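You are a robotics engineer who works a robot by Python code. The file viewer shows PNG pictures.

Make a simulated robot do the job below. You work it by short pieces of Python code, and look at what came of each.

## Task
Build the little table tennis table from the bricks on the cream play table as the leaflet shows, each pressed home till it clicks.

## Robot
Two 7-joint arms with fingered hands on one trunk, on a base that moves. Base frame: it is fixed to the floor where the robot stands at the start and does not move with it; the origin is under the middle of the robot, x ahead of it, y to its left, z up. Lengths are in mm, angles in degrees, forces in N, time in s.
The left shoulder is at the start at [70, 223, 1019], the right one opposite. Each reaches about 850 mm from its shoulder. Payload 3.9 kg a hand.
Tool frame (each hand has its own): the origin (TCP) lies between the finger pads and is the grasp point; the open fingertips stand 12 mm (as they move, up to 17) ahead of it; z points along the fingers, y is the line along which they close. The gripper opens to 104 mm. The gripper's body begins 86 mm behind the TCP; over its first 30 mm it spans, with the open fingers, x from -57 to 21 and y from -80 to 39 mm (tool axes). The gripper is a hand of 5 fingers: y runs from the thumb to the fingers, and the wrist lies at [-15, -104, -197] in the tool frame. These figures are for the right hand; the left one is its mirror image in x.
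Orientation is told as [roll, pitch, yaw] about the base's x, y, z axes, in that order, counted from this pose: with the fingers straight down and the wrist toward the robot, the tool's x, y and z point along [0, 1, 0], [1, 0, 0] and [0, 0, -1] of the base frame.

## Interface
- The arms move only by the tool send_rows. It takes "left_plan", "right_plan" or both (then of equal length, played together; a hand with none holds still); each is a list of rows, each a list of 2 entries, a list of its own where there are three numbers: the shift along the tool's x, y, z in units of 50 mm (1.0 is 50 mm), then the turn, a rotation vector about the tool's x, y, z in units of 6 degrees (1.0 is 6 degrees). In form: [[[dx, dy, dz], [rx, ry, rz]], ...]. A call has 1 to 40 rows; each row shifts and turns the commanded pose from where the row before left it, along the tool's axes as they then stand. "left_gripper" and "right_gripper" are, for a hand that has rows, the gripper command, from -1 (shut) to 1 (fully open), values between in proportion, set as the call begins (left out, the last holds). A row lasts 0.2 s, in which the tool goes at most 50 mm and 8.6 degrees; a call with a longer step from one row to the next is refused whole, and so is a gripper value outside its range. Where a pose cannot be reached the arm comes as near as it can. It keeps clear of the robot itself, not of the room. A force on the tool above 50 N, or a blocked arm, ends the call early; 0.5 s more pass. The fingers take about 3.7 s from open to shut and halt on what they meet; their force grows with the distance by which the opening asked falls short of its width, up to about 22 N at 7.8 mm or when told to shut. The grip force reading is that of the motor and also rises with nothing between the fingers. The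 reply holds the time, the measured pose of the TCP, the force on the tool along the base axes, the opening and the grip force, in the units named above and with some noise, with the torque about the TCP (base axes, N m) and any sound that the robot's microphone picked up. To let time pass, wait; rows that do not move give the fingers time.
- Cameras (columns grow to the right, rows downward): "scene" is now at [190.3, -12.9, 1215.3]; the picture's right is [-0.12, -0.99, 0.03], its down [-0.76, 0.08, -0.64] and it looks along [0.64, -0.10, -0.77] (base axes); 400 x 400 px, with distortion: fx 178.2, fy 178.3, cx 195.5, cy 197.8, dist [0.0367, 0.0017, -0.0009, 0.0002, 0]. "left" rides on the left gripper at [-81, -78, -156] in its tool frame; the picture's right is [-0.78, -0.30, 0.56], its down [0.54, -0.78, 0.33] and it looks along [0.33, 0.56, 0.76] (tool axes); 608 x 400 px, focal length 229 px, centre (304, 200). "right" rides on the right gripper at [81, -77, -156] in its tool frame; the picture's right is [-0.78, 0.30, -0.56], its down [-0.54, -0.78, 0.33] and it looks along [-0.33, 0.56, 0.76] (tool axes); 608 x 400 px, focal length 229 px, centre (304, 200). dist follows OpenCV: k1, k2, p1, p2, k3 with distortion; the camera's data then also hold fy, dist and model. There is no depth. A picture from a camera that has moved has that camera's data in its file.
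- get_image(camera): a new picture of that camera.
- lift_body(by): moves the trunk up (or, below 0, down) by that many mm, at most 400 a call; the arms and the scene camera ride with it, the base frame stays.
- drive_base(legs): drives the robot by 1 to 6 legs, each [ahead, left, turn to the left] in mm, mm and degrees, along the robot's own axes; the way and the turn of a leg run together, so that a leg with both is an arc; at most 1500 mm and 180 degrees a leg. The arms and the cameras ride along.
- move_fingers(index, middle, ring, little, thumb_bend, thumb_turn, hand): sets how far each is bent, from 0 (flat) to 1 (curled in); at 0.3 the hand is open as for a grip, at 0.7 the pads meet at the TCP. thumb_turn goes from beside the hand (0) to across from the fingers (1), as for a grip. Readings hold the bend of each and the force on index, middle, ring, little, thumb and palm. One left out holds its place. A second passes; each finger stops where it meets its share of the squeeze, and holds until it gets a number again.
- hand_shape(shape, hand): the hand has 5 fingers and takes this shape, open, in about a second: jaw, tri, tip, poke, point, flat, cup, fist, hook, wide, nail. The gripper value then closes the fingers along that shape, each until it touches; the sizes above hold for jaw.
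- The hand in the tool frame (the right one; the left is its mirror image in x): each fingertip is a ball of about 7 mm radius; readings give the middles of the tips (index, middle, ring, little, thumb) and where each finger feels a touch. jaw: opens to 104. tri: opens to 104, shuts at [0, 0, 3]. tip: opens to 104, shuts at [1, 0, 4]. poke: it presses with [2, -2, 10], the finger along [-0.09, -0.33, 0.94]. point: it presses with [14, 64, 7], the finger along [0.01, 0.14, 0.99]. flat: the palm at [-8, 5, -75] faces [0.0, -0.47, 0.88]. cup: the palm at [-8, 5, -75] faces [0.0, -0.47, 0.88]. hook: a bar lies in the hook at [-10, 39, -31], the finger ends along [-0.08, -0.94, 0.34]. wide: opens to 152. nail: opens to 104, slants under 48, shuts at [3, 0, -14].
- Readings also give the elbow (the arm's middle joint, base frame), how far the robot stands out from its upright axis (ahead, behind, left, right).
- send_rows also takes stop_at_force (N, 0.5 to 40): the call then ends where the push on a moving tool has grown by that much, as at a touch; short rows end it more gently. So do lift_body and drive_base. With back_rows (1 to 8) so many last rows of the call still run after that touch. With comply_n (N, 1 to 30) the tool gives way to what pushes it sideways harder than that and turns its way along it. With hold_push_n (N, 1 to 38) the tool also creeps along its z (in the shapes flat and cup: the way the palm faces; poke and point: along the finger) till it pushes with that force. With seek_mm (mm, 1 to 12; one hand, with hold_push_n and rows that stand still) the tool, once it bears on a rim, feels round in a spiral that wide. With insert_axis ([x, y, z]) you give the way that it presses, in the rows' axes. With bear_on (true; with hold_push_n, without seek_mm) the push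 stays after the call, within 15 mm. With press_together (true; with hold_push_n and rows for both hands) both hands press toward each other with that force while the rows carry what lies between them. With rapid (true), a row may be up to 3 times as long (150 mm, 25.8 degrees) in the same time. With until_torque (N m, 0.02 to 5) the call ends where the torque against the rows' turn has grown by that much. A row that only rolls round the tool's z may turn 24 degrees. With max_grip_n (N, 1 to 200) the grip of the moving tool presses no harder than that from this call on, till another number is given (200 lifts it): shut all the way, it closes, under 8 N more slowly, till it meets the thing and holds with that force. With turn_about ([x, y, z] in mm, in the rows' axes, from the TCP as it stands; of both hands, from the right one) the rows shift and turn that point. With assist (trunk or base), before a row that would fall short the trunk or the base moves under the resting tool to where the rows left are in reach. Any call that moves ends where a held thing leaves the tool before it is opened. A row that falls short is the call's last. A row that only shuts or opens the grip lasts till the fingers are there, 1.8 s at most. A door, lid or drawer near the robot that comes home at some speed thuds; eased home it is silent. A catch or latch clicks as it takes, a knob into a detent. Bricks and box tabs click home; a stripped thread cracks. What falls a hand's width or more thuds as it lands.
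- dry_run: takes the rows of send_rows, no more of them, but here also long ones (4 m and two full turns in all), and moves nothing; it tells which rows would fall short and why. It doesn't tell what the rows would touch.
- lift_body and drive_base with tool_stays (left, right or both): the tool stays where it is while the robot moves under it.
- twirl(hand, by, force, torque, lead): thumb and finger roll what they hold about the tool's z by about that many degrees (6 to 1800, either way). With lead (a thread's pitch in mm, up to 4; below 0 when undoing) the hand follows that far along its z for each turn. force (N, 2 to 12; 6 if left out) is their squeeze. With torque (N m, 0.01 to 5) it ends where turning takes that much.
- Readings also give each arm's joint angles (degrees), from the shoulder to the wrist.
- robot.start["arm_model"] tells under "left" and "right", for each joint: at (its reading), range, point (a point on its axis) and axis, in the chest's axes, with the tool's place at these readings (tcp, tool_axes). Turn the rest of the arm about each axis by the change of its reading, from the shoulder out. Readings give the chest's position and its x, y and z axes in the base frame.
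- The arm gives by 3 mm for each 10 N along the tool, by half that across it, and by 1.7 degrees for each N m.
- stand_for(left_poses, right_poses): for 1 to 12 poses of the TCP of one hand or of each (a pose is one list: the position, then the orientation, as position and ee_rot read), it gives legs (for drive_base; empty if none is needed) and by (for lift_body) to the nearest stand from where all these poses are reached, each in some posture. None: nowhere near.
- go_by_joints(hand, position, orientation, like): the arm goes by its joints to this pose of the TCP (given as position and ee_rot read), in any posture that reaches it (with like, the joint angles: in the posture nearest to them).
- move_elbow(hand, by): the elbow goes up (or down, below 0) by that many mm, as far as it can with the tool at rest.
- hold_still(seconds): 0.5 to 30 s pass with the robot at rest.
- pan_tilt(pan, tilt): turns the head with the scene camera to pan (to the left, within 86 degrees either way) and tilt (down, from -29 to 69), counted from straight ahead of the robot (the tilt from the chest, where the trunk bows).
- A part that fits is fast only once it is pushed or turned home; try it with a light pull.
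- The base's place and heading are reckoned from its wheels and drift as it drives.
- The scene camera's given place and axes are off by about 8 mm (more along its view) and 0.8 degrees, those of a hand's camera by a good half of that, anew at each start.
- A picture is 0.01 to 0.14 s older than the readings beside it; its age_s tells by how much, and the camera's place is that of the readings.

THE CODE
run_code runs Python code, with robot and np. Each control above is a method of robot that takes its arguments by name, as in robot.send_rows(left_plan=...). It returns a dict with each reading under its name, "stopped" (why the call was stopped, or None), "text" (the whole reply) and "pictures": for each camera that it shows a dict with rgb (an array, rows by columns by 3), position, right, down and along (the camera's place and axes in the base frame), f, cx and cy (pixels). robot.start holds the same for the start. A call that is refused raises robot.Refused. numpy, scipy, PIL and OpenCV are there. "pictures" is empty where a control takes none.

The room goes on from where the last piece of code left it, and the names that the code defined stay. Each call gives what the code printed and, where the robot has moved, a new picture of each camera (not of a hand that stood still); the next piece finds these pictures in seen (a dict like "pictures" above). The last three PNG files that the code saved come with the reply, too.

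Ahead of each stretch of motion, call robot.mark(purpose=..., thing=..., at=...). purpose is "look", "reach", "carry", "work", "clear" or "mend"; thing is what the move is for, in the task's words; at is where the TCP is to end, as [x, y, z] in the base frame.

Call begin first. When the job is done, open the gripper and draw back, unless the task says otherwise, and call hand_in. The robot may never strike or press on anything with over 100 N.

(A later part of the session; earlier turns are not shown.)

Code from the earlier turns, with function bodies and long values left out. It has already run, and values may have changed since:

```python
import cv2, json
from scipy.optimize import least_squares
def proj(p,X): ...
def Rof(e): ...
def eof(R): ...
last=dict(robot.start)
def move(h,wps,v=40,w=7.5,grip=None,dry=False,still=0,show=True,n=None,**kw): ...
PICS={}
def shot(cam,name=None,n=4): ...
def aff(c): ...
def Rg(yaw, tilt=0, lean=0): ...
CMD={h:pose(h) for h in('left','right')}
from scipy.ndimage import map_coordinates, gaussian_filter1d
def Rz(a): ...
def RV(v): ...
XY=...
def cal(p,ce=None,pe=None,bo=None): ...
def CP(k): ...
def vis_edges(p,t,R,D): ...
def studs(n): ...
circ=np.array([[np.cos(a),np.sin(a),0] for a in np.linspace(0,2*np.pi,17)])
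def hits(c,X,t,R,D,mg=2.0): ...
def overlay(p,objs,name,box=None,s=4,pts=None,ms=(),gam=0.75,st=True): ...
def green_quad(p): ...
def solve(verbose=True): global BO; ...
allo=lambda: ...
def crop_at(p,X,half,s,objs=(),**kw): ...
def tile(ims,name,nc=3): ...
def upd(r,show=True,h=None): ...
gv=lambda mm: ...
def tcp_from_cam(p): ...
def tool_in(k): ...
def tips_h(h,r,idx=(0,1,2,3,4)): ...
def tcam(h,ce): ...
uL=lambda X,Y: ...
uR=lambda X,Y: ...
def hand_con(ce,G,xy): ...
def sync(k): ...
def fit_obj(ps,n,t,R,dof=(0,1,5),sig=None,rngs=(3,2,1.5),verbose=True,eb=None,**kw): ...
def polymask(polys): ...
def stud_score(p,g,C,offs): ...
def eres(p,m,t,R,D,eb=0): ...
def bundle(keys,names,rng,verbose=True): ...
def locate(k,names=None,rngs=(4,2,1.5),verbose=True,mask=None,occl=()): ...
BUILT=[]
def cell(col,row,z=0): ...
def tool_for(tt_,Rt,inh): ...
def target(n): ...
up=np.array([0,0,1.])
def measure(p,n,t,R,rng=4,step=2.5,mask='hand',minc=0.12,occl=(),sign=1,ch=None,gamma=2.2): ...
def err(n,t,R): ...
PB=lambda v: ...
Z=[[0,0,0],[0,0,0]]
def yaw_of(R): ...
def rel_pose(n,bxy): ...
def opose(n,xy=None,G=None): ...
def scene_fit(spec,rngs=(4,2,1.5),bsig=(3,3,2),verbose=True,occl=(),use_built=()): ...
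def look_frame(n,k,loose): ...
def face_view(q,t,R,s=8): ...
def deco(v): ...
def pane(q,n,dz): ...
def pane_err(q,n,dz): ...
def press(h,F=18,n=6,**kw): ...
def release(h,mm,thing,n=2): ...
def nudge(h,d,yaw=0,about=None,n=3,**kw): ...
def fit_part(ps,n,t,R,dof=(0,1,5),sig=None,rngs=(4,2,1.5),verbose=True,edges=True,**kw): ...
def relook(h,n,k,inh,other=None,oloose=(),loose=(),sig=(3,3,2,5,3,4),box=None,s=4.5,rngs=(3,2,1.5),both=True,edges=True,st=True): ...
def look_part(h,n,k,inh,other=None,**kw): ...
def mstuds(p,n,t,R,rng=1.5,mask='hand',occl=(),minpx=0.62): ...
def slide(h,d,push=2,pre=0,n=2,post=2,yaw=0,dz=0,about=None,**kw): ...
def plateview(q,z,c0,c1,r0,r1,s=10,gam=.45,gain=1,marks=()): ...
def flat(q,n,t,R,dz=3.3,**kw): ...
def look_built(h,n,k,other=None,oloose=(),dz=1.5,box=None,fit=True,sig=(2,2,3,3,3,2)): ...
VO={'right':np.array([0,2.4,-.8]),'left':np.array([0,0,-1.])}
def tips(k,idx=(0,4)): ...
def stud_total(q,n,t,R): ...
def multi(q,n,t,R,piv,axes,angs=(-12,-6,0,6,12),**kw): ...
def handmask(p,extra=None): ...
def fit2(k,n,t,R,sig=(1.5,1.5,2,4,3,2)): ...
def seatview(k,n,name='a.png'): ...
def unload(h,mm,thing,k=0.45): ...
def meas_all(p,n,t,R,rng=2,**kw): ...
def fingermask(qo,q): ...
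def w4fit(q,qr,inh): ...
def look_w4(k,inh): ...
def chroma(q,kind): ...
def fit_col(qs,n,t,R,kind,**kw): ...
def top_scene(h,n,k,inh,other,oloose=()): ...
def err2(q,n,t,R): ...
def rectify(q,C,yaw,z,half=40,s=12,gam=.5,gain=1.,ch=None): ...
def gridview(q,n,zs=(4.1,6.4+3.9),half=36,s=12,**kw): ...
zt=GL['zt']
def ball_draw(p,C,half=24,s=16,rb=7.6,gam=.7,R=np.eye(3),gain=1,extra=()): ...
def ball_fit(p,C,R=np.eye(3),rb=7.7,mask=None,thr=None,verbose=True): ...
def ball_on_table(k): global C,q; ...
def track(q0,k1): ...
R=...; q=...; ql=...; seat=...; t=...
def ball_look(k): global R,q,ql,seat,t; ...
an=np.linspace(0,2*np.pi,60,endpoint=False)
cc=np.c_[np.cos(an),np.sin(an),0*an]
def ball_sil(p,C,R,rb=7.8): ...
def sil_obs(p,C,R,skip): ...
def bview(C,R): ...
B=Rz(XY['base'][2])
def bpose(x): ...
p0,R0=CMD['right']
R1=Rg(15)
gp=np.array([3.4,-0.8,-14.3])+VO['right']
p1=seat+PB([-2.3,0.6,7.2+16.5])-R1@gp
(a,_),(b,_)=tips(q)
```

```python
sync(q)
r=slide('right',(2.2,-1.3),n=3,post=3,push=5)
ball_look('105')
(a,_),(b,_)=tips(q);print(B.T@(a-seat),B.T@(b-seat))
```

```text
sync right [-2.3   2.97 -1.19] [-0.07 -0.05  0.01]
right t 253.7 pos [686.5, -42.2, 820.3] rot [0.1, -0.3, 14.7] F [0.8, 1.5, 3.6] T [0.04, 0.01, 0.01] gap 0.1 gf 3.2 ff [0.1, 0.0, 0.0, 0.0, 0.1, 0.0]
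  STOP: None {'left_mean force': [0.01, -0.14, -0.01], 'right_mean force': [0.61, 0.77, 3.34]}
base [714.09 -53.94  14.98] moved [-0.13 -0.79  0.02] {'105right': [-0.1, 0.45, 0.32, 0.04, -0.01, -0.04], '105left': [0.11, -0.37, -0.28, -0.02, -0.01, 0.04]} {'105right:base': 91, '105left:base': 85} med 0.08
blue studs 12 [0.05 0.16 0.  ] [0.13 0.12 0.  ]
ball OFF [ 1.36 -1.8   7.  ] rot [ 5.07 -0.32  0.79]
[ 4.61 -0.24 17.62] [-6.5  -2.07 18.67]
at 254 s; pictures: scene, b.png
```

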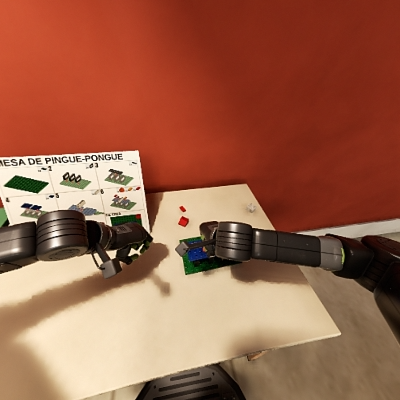

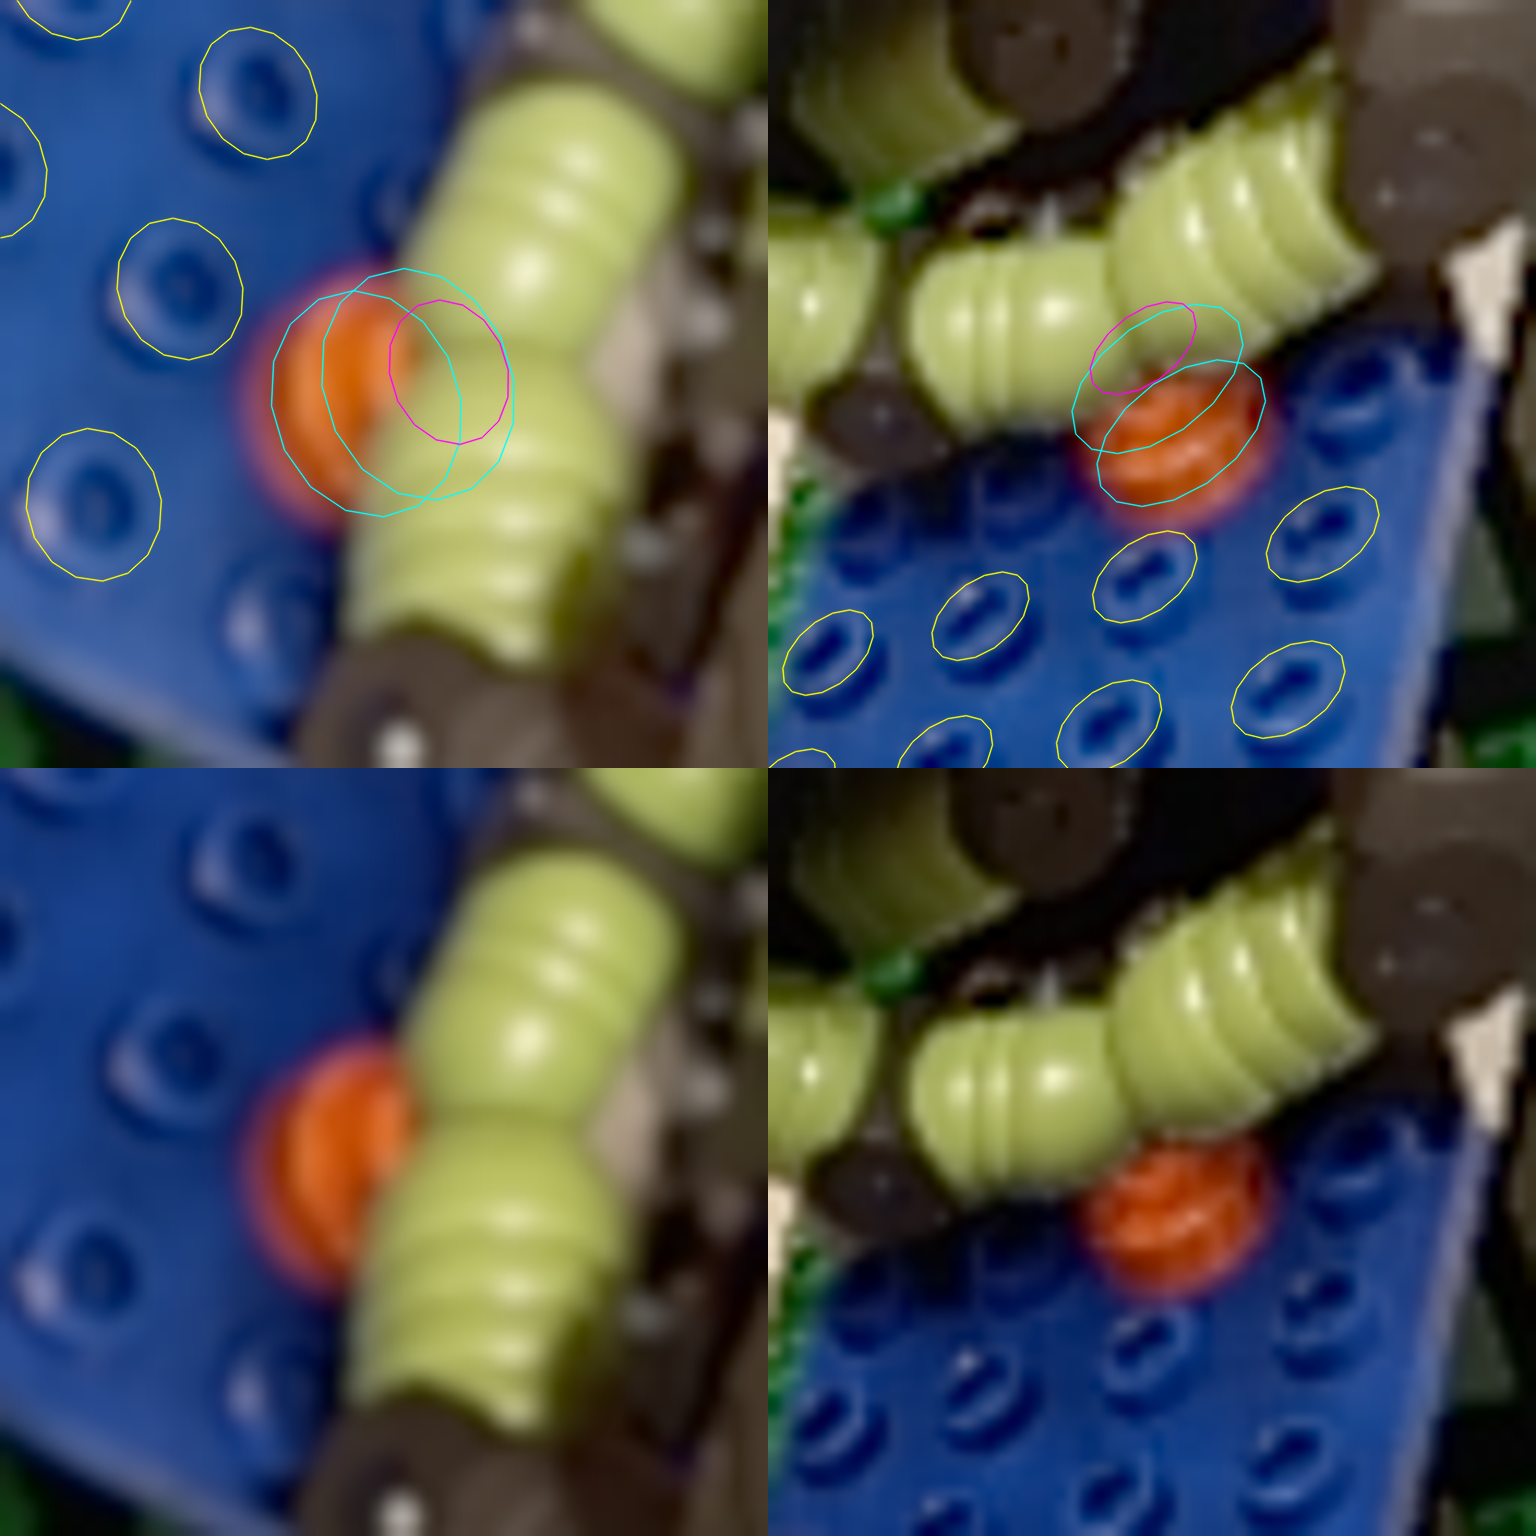

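```python
print(r['text'][:2500])
bview(*bpose(np.array([0,0,0,0,0])))
```

```text
time_s: 253.7
left_position: [635.7, 150.6, 856.2]
left_ee_rot: [-0.3, 0.7, -36.1]
left_ft_force: [-1.1, -1.1, 0.6]
left_mean force: [0.01, -0.14, -0.01]
left_ft_torque: [0.0, 0.0, 0.01]
left_finger_gap: 5.7
left_gripper_force: 0.0
left_shape: nail
left_bend: [0.75, 0.93, 0.95, 0.96, 0.5, 1.0]
left_finger forces: [0.0, 0.0, 0.1, 0.0, 0.1, 0.0]
left_fingertips: [[-2.7, 10.1, -14.9], [8.6, -3.9, -47.0], [24.8, -6.9, -54.6], [36.4, -7.9, -62.5], [-3.3, -10.8, -14.8]]
left_joint angles: [84.6, 51.3, -90.9, 124.5, 59.9, -54.6, 34.6]
left_elbow: [411.6, 481.9, 1078.3]
right_position: [686.5, -42.2, 820.3]
right_ee_rot: [0.1, -0.3, 14.7]
right_ft_force: [0.8, 1.5, 3.6]
right_mean force: [0.61, 0.77, 3.34]
right_ft_torque: [0.04, 0.01, 0.01]
right_finger_gap: 0.1
right_gripper_force: 3.2
right_shape: nail
right_bend: [0.77, 0.97, 0.98, 0.99, 0.5, 1.0]
right_finger forces: [0.1, 0.0, 0.0, 0.0, 0.1, 0.0]
right_fingertips: [[4.2, 2.8, -14.9], [-8.3, -4.3, -52.6], [-25.2, -7.3, -60.6], [-36.4, -7.7, -66.0], [2.3, -8.3, -16.0]]
right_joint angles: [62.8, 39.8, -75.0, 125.2, 30.3, -87.9, 73.4]
right_elbow: [568.1, -388.2, 982.5]
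right joints allow a turn about the tool's z of: [90.0, -240.0]
trunk travel left (down, up): [-237.0, 155.0]
robot x, y, heading: [241.0, -18.9, 10.0]
stands out: [483.0, 400.0, 530.0, 488.0]
chest position: [237.1, -17.2, 1121.9]
chest axes: [[0.9815, 0.1698, -0.0879], [-0.1705, 0.9854, -0.0004], [0.0865, 0.0154, 0.9961]]
head pan, tilt: [-7.2, 37.8]
at 254 s; pictures: b.png
```

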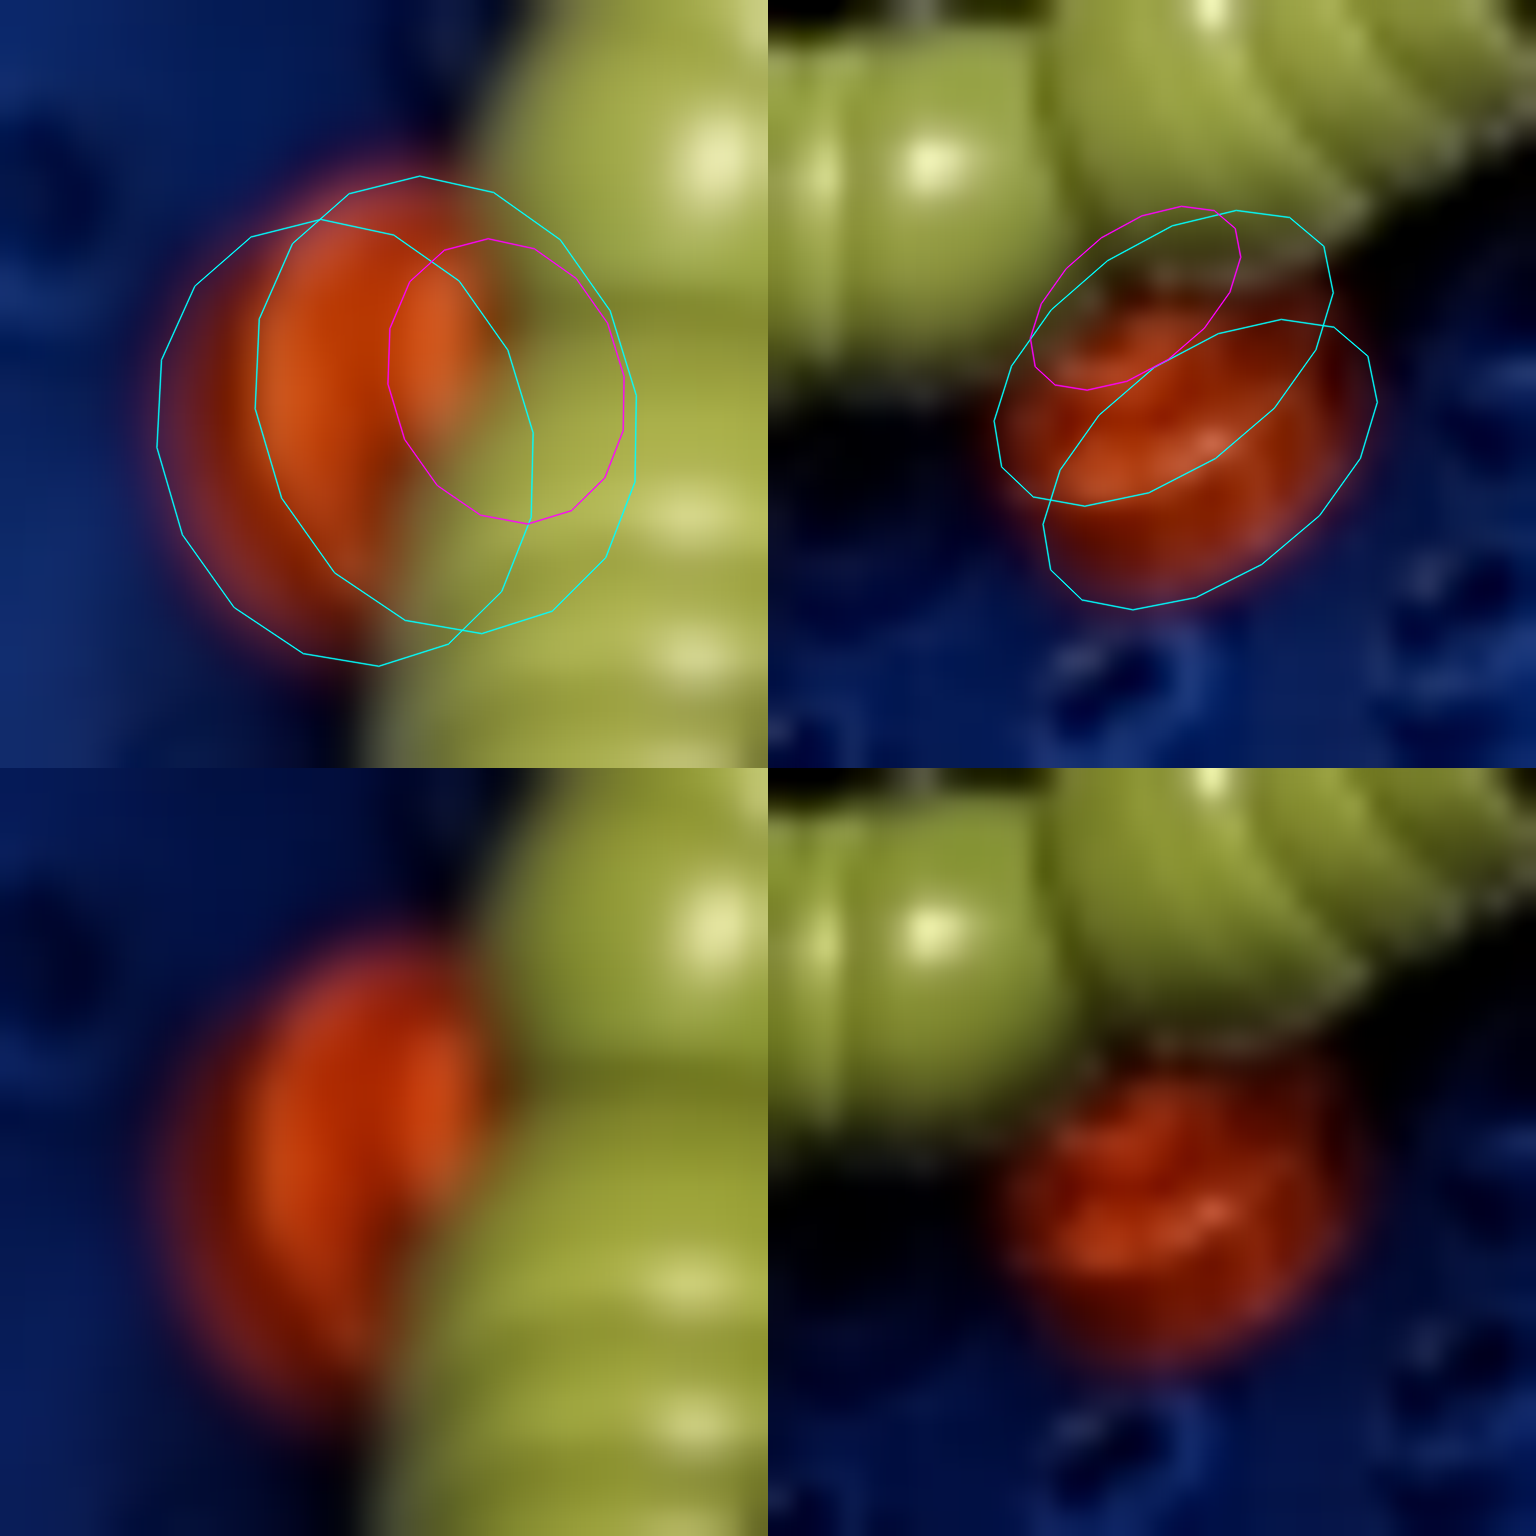

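```python
sync(q)
r=slide('right',(-0.3,0.9),n=1,post=5,push=10)
ball_look('106')
(a,_),(b,_)=tips(q);print(B.T@(a-seat),B.T@(b-seat))
bview(*bpose(np.array([0,0,0,0,0])))
```

```text
sync right [-1.46  2.51 -0.13] [-0.04  0.03  0.06]
right t 255.2 pos [685.8, -42.3, 818.7] rot [0.2, -0.6, 14.5] F [0.4, -2.0, 11.2] T [0.08, 0.01, 0.01] gap 0.1 gf 5.5 ff [11.8, 0.0, 0.0, 0.1, 0.0, 0.0]
  STOP: None {'left_mean force': [-0.02, 0.15, 0.37], 'right_mean force': [1.01, -1.58, 9.26], 'right_touch': [[5.1, 1.6, -11.8], None, None, None, None], 'heard': 'click'}
base [713.84 -54.04  15.  ] moved [-0.25 -0.1   0.02] {'106right': [0.25, 0.35, 0.33, 0.03, -0.03, -0.04], '106left': [-0.22, -0.34, -0.28, -0.03, -0.02, 0.03]} {'106right:base': 90, '106left:base': 85} med 0.09
blue studs 12 [0.   0.09 0.  ] [0.12 0.09 0.  ]
ball OFF [ 1.02 -1.26  5.84] rot [ 5.24 -0.58  0.74]
[ 4.23  0.27 16.47] [-5.09 -1.76 16.68]
at 255 s; pictures: scene, b.png
```

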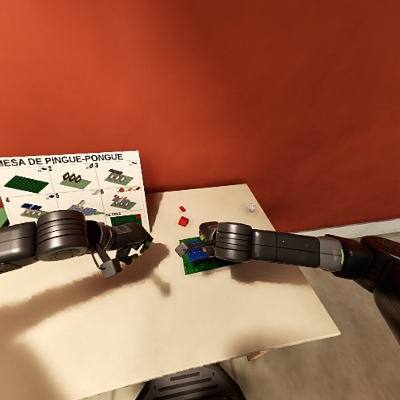

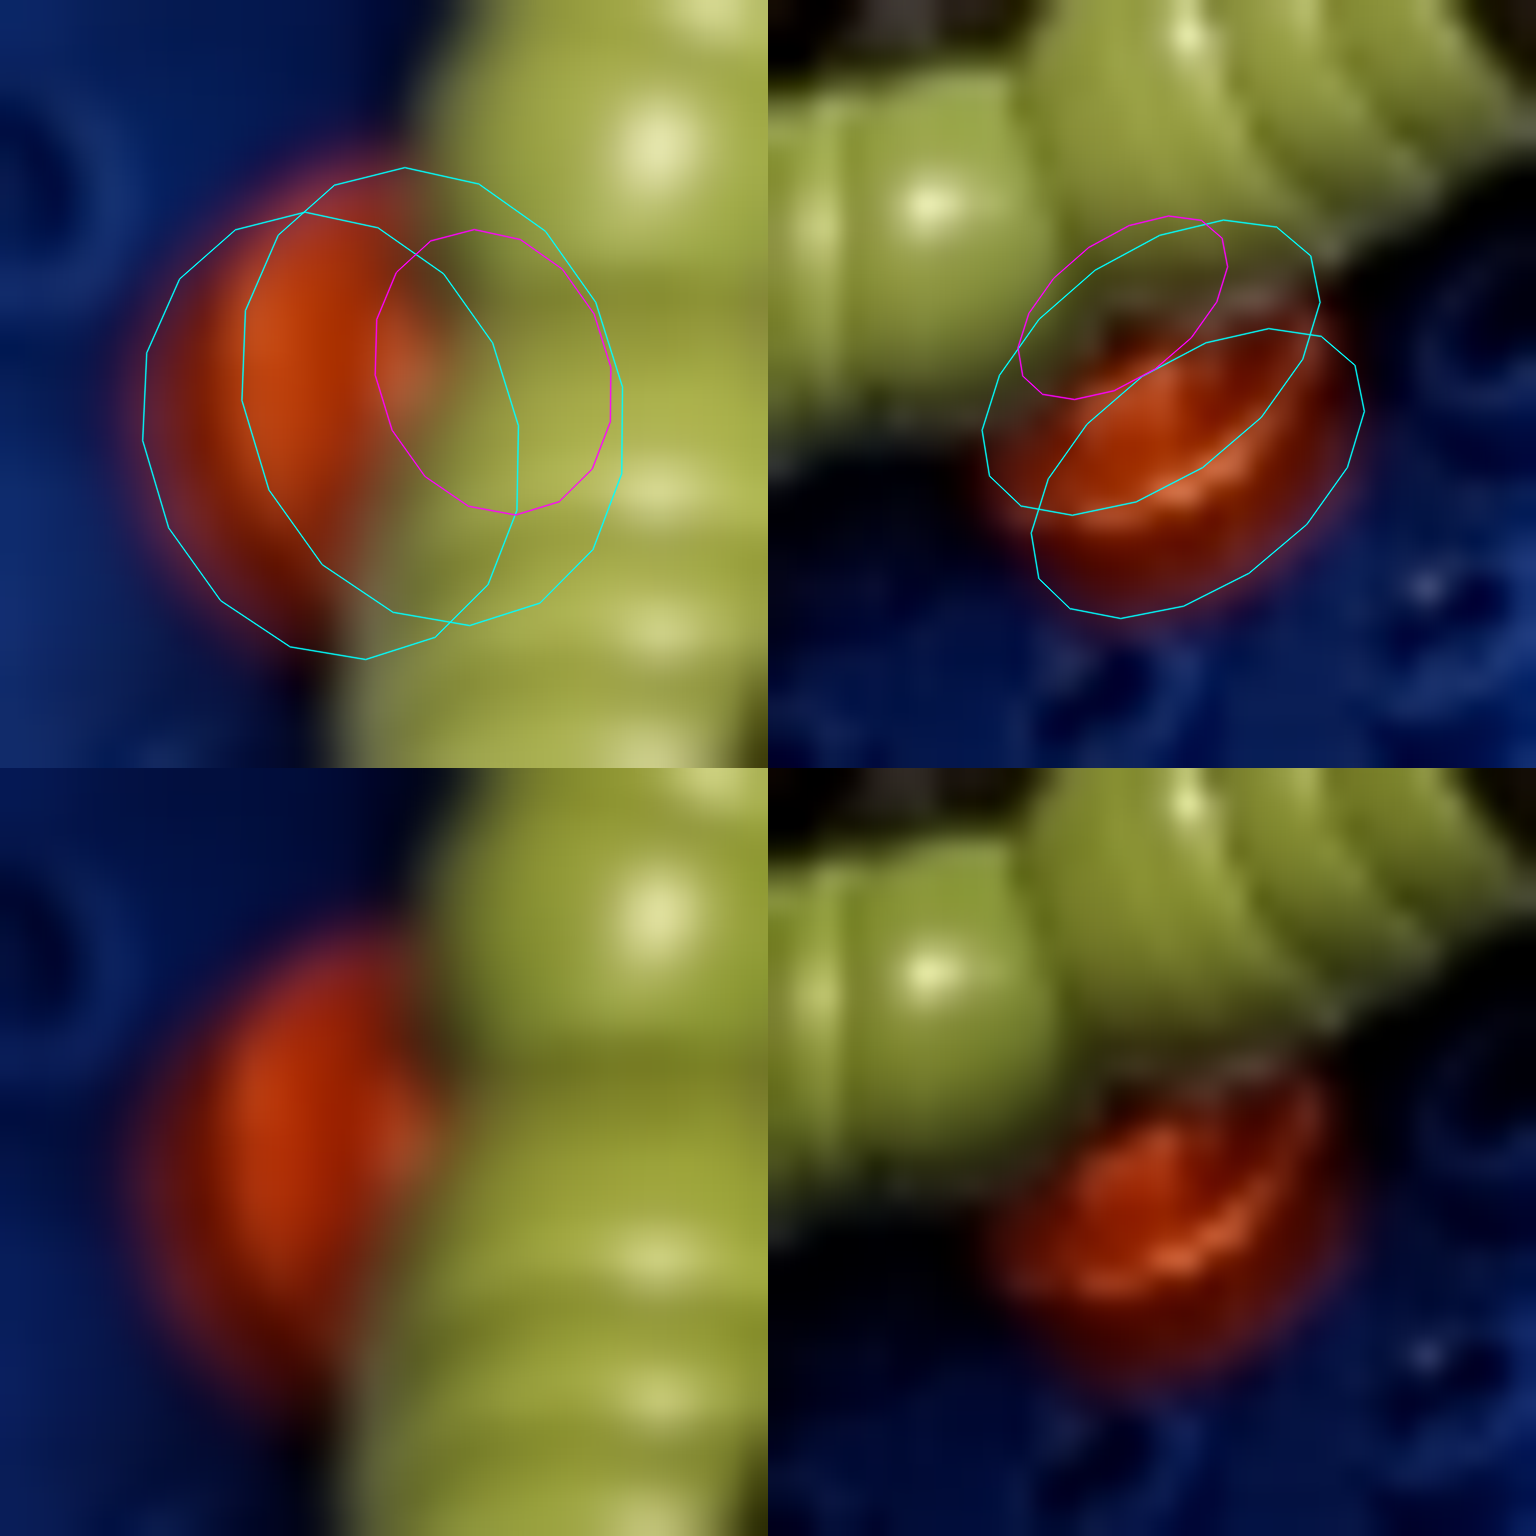

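```python
BUILT.append('ball')
from scipy.spatial import ConvexHull
h_=15.9
VERT={'sl':np.array([[x,y,z] for y in(-h_,h_) for x,z in((-h_,0),(h_,0),(h_,19.2),(0,19.2),(-h_,3.4))]),
      'w2':np.array([[x,y,z] for y in(-h_,h_) for x,z in((-h_,0),(h_,0),(h_,19.2),(-h_,19.2))]),
      'rt':np.array([[x,y,z] for y in(-7.9,7.9) for x,z in((-h_,0),(h_,0),(h_,6.4),(-h_,6.4))])}
STUD={'sl':np.array([[8,y,19.2] for y in(-8,8)]),'w2':np.array([[x,y,19.2] for x in(-8,8) for y in(-8,8)]),'rt':np.zeros((0,3))}
def wire(p,objs,X,half=40,s=8,gam=.7,pts=None,ms=(),gain=1):
    pp=dict(p);pp['rgb']=p['rgb']*gain
    u=proj(p,X)[0];box=[int(u[0]-half),int(u[1]-half),int(u[0]-half)+2*half,int(u[1]-half)+2*half];im=overlay(pp,[],None,box,s,gam=gam,pts=pts,ms=ms)
    f=lambda uv:np.int32(np.round(((np.array(uv)-box[:2]+.5)*s-.5)*16))
    for n,t,R in objs:
        V=VERT[n];k=len(V)//2;hull=ConvexHull(V);cl=R.T@(p['position']-t);E=hull.equations;E=E[E[:,:3]@cl+E[:,3]>0]
        for i,j in [(i,(i+1)%k) for i in range(k)]+[(k+i,k+(i+1)%k) for i in range(k)]+[(i,i+k) for i in range(k)]:
            if ((np.abs(E[:,:3]@V[i]+E[:,3])<1e-3)&(np.abs(E[:,:3]@V[j]+E[:,3])<1e-3)).any():cv2.polylines(im,[f(proj(p,t+V[[i,j]]@R.T))],False,(0,255,255),1,cv2.LINE_AA,4)
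        for c in STUD[n]:cv2.polylines(im,[f(proj(p,t+(c+circ*4.8+[0,0,3.5])@R.T))],False,(255,255,0),1,cv2.LINE_AA,4)
    return im
def hull_meas(p,n,t,R,g,rng,mask=None,minc=.02,sign=-1):
    V=VERT[n];uv=proj(p,t+V@R.T);hv=ConvexHull(uv).vertices;cen=uv.mean(0);H,W=g.shape;out=[]
    sm=np.zeros((H,W),np.uint8)
    for c in STUD[n]:cv2.fillConvexPoly(sm,cv2.convexHull(np.int32(np.round(proj(p,t+(c+circ*5.2+[0,0,3.5])@R.T)))),1)
    for i,j in zip(hv,np.roll(hv,-1)):
        Lp=np.linalg.norm(uv[j]-uv[i])
        if Lp<4:continue
        d=(uv[j]-uv[i])/Lp;n_=np.array([d[1],-d[0]]);n_*=np.sign(n_@(uv[i]-cen));m=2/Lp
        for s in np.linspace(m,1-m,int((Lp-4)/2)+1):
            l=V[i]+(V[j]-V[i])*s;u=proj(p,t+R@l)[0]
            if not(rng+2<u[0]<W-rng-3 and rng+2<u[1]<H-rng-3):continue
            a,b=np.int32(np.round(u+.5*n_))
            if sm[b,a] or(mask is not None and mask[b,a]):continue
            ts=np.arange(-rng-1.5,rng+1.51,.25);pr=map_coordinates(g,[u[1]+ts*n_[1],u[0]+ts*n_[0]],order=1);gr=gaussian_filter1d(pr,2.5,order=1)*4;gr=gr*sign if sign else np.abs(gr);k=6+gr[6:-6].argmax()
            if gr[k]<minc or gr[k]<gr[k-1] or gr[k]<gr[k+1]:continue
            w=np.clip(gr[k-5:k+6]-.4*gr[k],0,None);out.append(np.r_[l,u+n_*(w*ts[k-5:k+6]).sum()/w.sum(),n_])
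    return np.array(out).reshape(-1,7)
def redness(p):
    im=p['rgb'];return (im[...,0]-im[...,1])/(im[...,0]+im[...,1]+15)
def hull_fit(ps,n,t,R,gf=redness,dof=(0,1,5),rngs=(5,3,2),sig=(5,5,5,5,5,5),bsig=.5,verbose=True,**kw):
    dof=list(dof);x=np.zeros(len(dof)+len(ps));gs=[gf(p) for p in ps];mid=np.array([0,0,VERT[n][:,2].max()/2]);t=np.array(t,float);nd=len(dof)
    def P_(x):
        f=np.zeros(6);f[dof]=x[:nd];R2=RV(f[3:])@R;return t+R@mid+f[:3]-R2@mid,R2
    for rg in rngs:
        ms=[hull_meas(p,n,*P_(x),g,rg,p.get('mask'),**kw) for p,g in zip(ps,gs)]
        def res(x):
            t2,R2=P_(x);e=np.concatenate([((proj(p,t2+m[:,:3]@R2.T)-m[:,3:5])*m[:,5:]).sum(1)+b for p,m,b in zip(ps,ms,x[nd:]) if len(m)])/(.3*max(1,rg/2))
            return np.r_[np.sign(e)*np.sqrt(2*np.log1p(e*e/2)),x[:nd]/np.array(sig)[dof],x[nd:]/bsig]
        o=least_squares(res,x);x=o.x
    if verbose:print(n,'d',x,'n',[len(m) for m in ms],'med',round(float(np.median(np.abs(o.fun))*.3),2))
    return (*P_(x),ms)
ps=[CP(k) for k in('11right','97right','106right','106left')]
ts_,Rs_,ms=hull_fit(ps,'sl',[836,46,zt],Rz(-23));print(ts_,yaw_of(Rs_))
tile([wire(p,[('sl',ts_,Rs_)],ts_+9*up,40,7,ms=[m]) for p,m in zip(ps,ms)]+[wire(CP('93right'),[('sl',ts_,Rs_)],ts_+9*up,40,7)],'a.png',3)
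print((VERT['sl']@Rs_.T+ts_-opose('rt')[0])@Rz(38))
```

```text
sl d [-1.15 -0.95 -2.81 -1.09 -1.43 -1.57 -0.59] n [91, 37, 33, 21] med 0.2
[834.85  45.05 760.08] -25.81318975501199
[[-86.32  44.31   0.  ]
 [-72.28  15.77   0.  ]
 [-72.28  15.77  19.2 ]
 [-79.3   30.04  19.2 ]
 [-86.32  44.31   3.4 ]
 [-57.78  58.34   0.  ]
 [-43.75  29.81   0.  ]
 [-43.75  29.81  19.2 ]
 [-50.76  44.08  19.2 ]
 [-57.78  58.34   3.4 ]]
at 255 s; pictures: a.png
```

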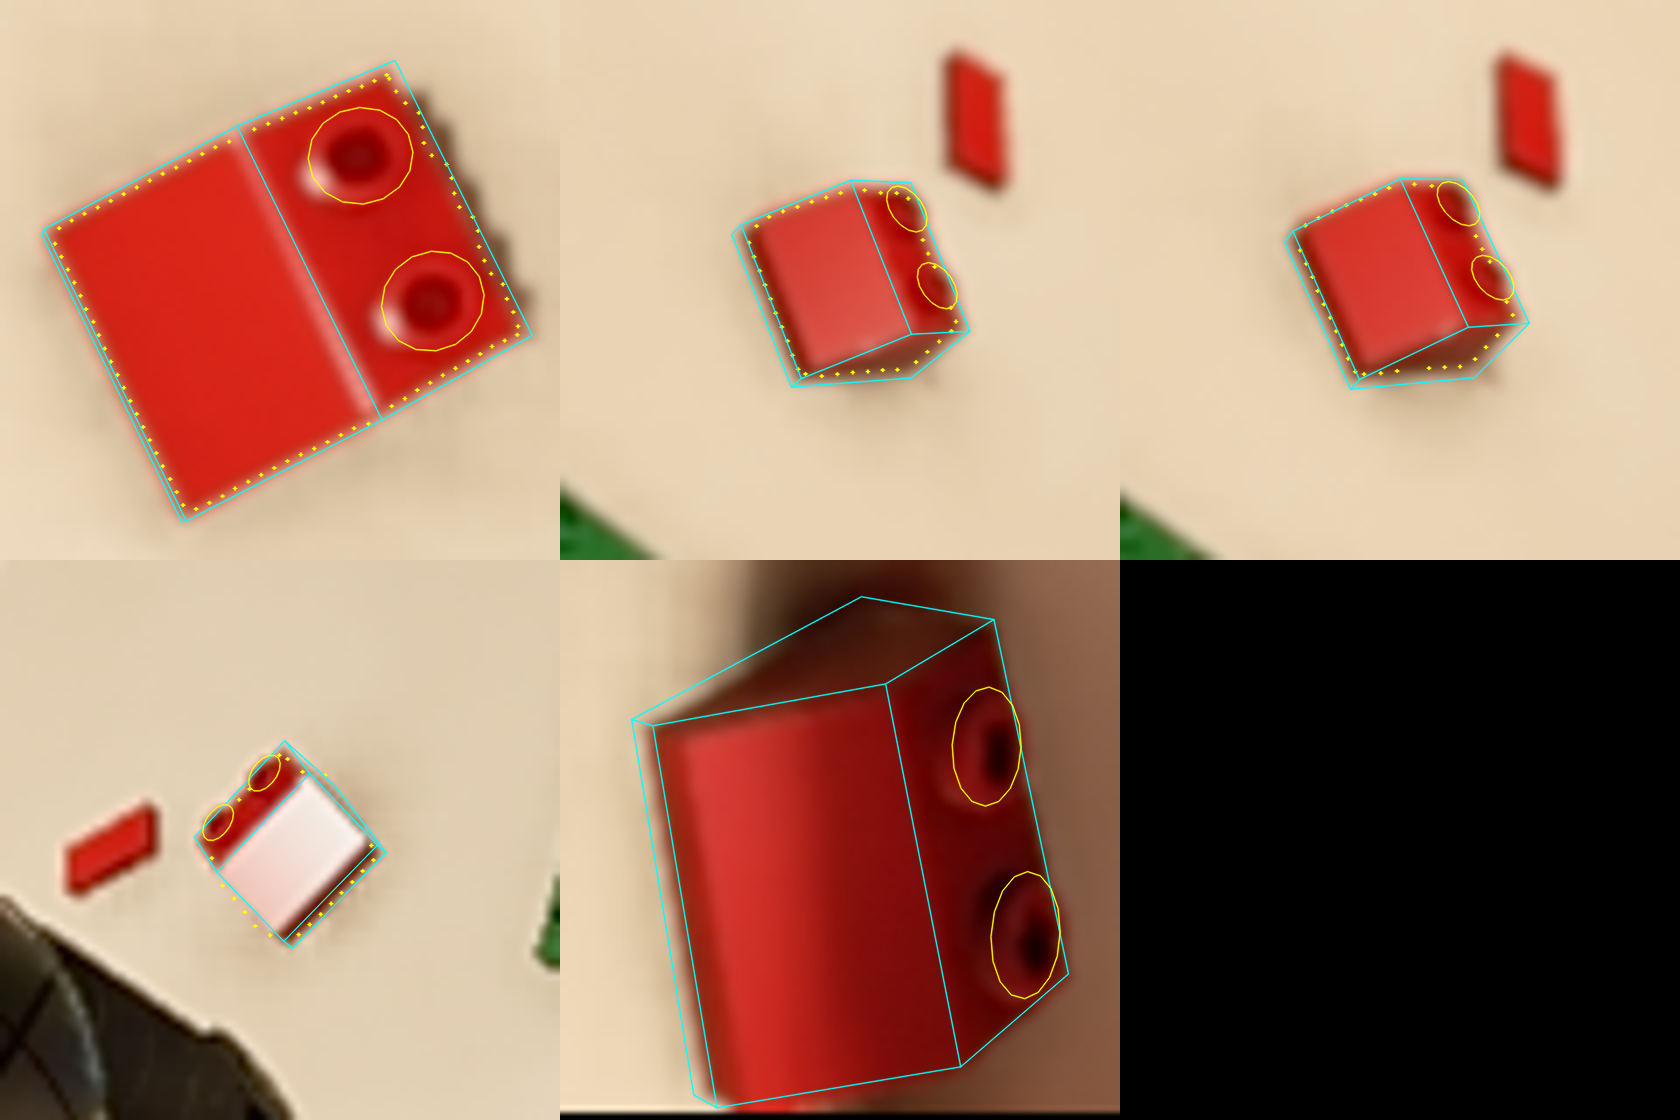

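```python
XY['sl']=np.array([ts_[0],ts_[1],yaw_of(Rs_)])
sync(q);p0,R0=CMD['right'];p0=p0-4*up;CMD['right']=(p0,R0)
tr_,Rr_=opose('rt');R1=Rg(37.9);gp=np.array([1.6,-0.6,-14.5])+VO['right']
goal=tr_+up*(7.3+10)-R1@gp
robot.mark(purpose='reach',thing='red tile (bat)',at=(goal-10*up).tolist())
r=move('right',[(p0+up*24+PB([2,3,0]),R0),(np.array([780,-25,843.]),Rg(23)),(np.array([885,30,797.]),Rg(34)),(goal,R1)],v=38,grip=gv(42),max_grip_n=200)
print(last['right_fingertips'])
def rt_look(k,hz=None):
    global q,t,R
    shot('right',k,16);PICS[k]['mask']=handmask(PICS[k]);q=CP(k);(a,_),(b,_)=tips(q)
    if hz is not None:q=dict(q);q['position']=q['position']-((a[2]+b[2])/2-zt-hz)*up
    t,R,ms=hull_fit([q],'rt',*opose('rt'));tt,RR=tool_in(q);print('tile - grip',Rz(38).T@(t+7.3*up-tt-RR@gp),'yaw',yaw_of(R),eof(RR))
    tile([wire(q,[('rt',t,R)],t,48,8,pts=list(tips(q)),ms=ms),wire(q,[('sl',*opose('sl'))],opose('sl')[0],48,8)],'a.png')
rt_look('107right')
```

```text
sync right [-1.49  2.88  0.3 ] [0.03 0.08 0.21]
right t 257.5 pos [908.8, 50.9, 759.7] rot [-0.3, 0.7, 37.6] F [-0.1, 0.7, 1.0] T [0.02, 0.02, 0.02] gap 42.1 gf 0.0 ff [0.0, 0.1, 0.0, 0.0, 0.0, 0.0]
[[1.8, 28.0, -14.8], [-8.8, -3.4, -46.4], [-25.5, -6.5, -55.4], [-35.4, -7.7, -62.9], [1.3, -28.8, -15.2]]
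rt d [ 1.55 -0.19  0.28 -1.47] n [48] med 0.04
tile - grip [ 3.02  0.46 -7.11] yaw 38.14784592959748 [-0.31  0.7  37.75]
at 258 s; pictures: scene, right, a.png
```

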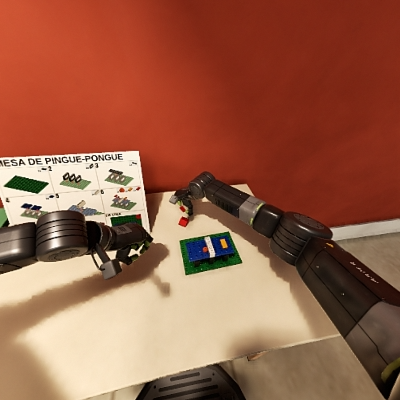

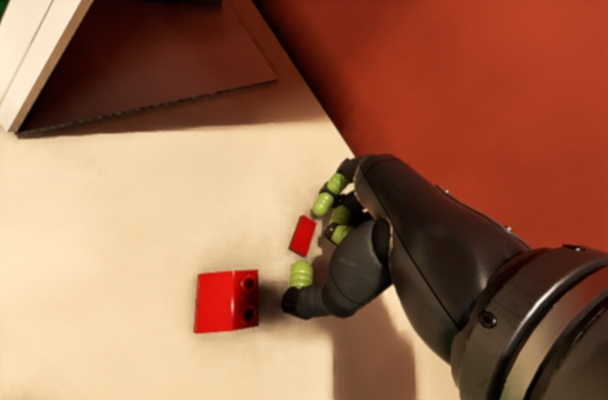

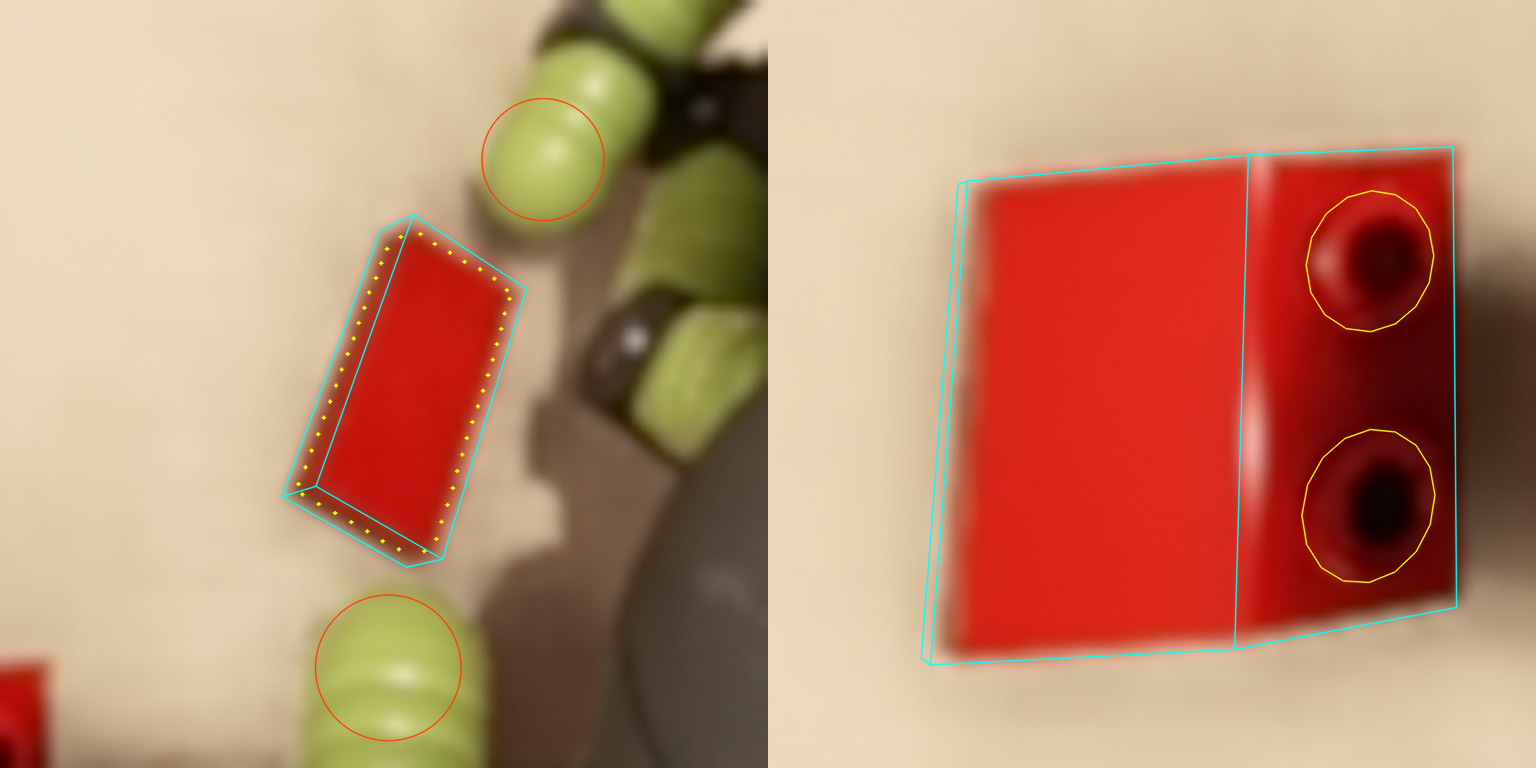

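```python
sync(q);tt,RR=CMD['right'];R1=Rof([0,-0.3,38.0])
goal=t+up*(7.3+3.5)-R1@gp+Rz(38)@[-0.3,0,0]
r=move('right',[(goal,R1)],n=1,still=4,hold_push_n=3)
print(last['right_fingertips'])
rt_look('108right',7.4)
```

```text
sync right [-0.65 -2.6  -2.87] [-0.67  0.36 -0.15]
right t 258.7 pos [911.1, 53.7, 752.0] rot [0.3, -0.6, 38.1] F [-0.5, 0.0, 3.4] T [0.01, -0.01, -0.02] gap 42.5 gf 0.0 ff [1.3, 0.0, 0.0, 0.0, 2.0, 0.0]
  STOP: None {'left_mean force': [0.22, -0.09, 0.18], 'right_mean force': [0.23, 0.22, 1.46], 'right_touch': [[5.3, 23.5, -6.9], None, None, None, [-2.3, -23.6, -6.9]]}
[[1.8, 28.0, -14.8], [-8.8, -3.4, -46.4], [-25.5, -6.5, -55.4], [-35.4, -7.7, -62.9], [1.3, -28.8, -15.2]]
rt d [ 0.98 -0.99 -0.01 -1.38] n [31] med 0.06
tile - grip [-0.47  0.04  0.4 ] yaw 37.85350687128175 [ 0.33 -0.67 38.26]
at 259 s; pictures: scene, right, a.png
```

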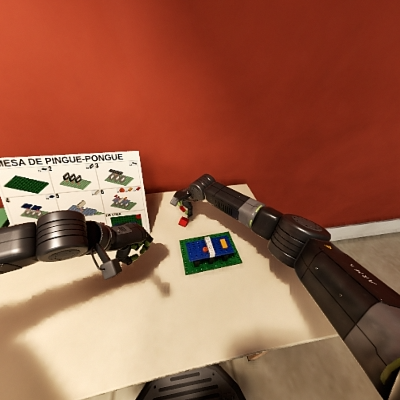

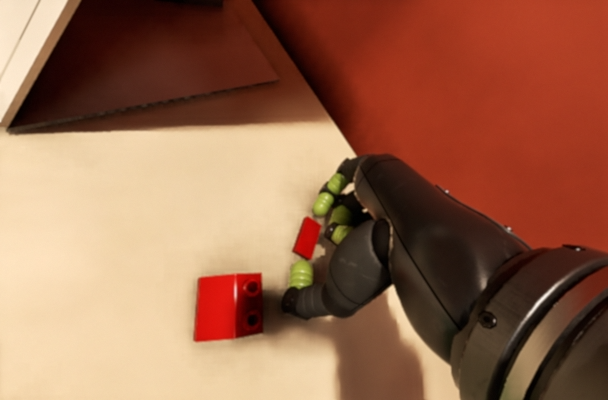

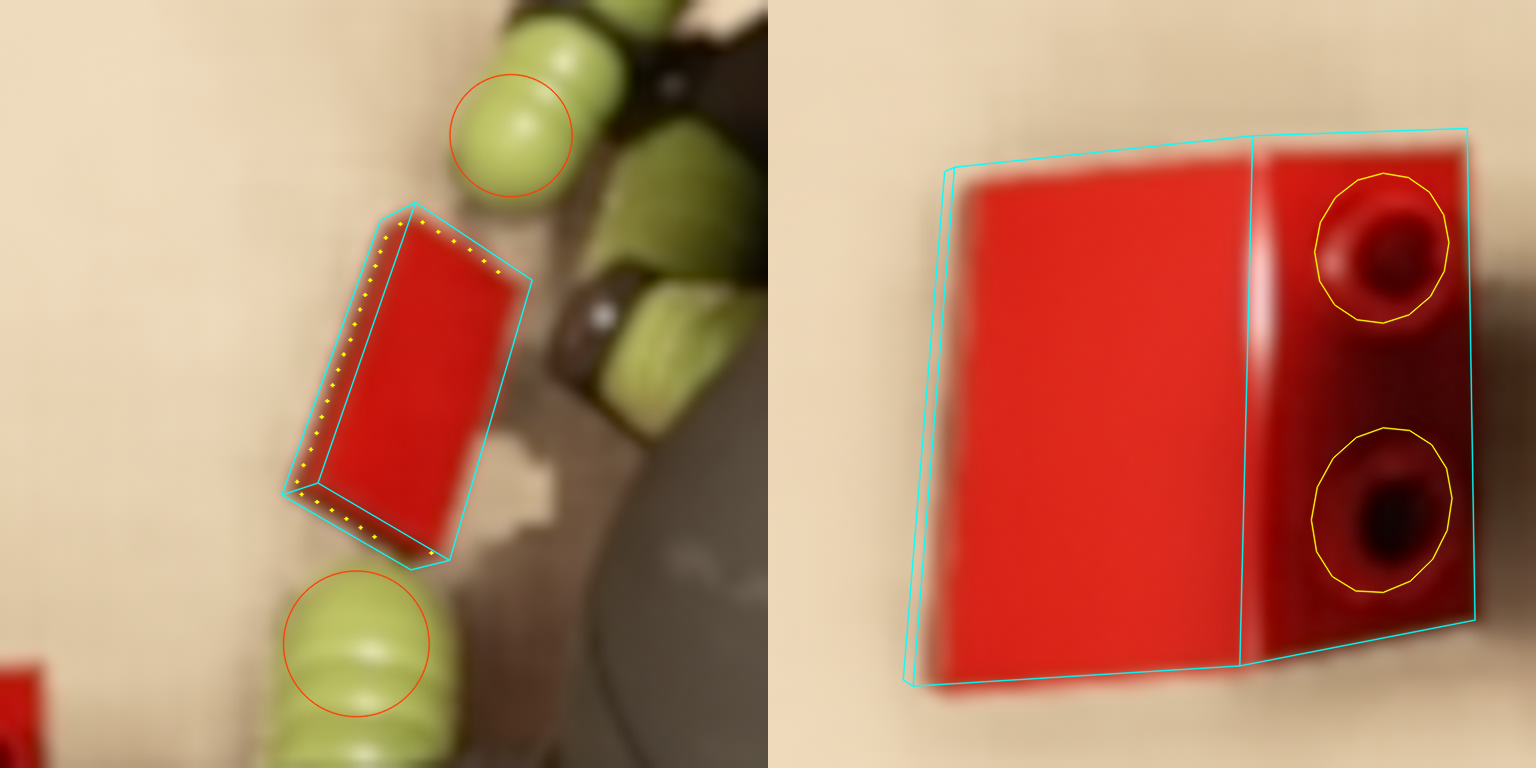

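```python
r=press('right',3,5,right_gripper=-1,max_grip_n=5)
print(last['right_fingertips'])
rt_look('109right',7.4)
tt,RR=tool_in(q);INH=(RR.T@(t-tt),RR.T@R);print(INH)
if 24<last['right_finger_gap']<31:
    robot.mark(purpose='carry',thing='red tile (bat)',at=tool_for(*target('rt'),INH)[0].tolist())
    p0,R0=CMD['right'];r=move('right',[(p0+16*up,R0)],n=3)
    shot('right','110right',16);q2=CP('110right');tt,RR=tool_in(q2)
    tile([wire(q,[('rt',t,R)],t,40,10,pts=list(tips(q))),wire(q2,[('rt',tt+RR@INH[0],RR@INH[1])],tt+RR@INH[0],40,10)],'a.png')
```

```text
right t 260.9 pos [911.2, 52.5, 752.3] rot [0.3, -0.5, 38.1] F [-0.5, -1.7, 4.1] T [-0.01, -0.02, 0.0] gap 26.8 gf 4.8 ff [6.9, 0.0, 0.0, 0.0, 7.6, 0.0]
  STOP: None {'left_mean force': [-0.18, -0.17, 0.04], 'right_mean force': [-0.39, -0.97, 3.28], 'right_touch': [[1.2, 12.1, -10.2], None, None, None, [0.3, -19.7, -10.0]]}
[[3.5, 17.3, -13.9], [-7.9, -3.1, -55.3], [-25.8, -7.5, -63.0], [-36.2, -7.9, -67.8], [2.0, -25.0, -14.8]]
rt d [-1.5  -2.98  1.65 -0.88] n [22] med 0.07
tile - grip [-2.92 -0.13 -0.28] yaw 39.51590202534867 [ 0.32 -0.59 38.25]
(array([-0.06, -1.3 , -7.75]), array([[ 0.02,  1.  ,  0.01],
       [ 1.  , -0.02,  0.01],
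       [ 0.01,  0.01, -1.  ]]))
right t 261.9 pos [911.3, 52.8, 769.7] rot [0.2, -0.4, 38.1] F [0.2, 0.0, -0.2] T [0.0, 0.0, -0.01] gap 26.5 gf 4.6 ff [5.3, 0.1, 0.0, 0.0, 5.3, 0.0]
  STOP: None {'right_touch': [[0.4, 12.1, -10.3], None, None, None, [-0.6, -19.3, -10.1]]}
at 262 s; pictures: scene, right, a.png
```

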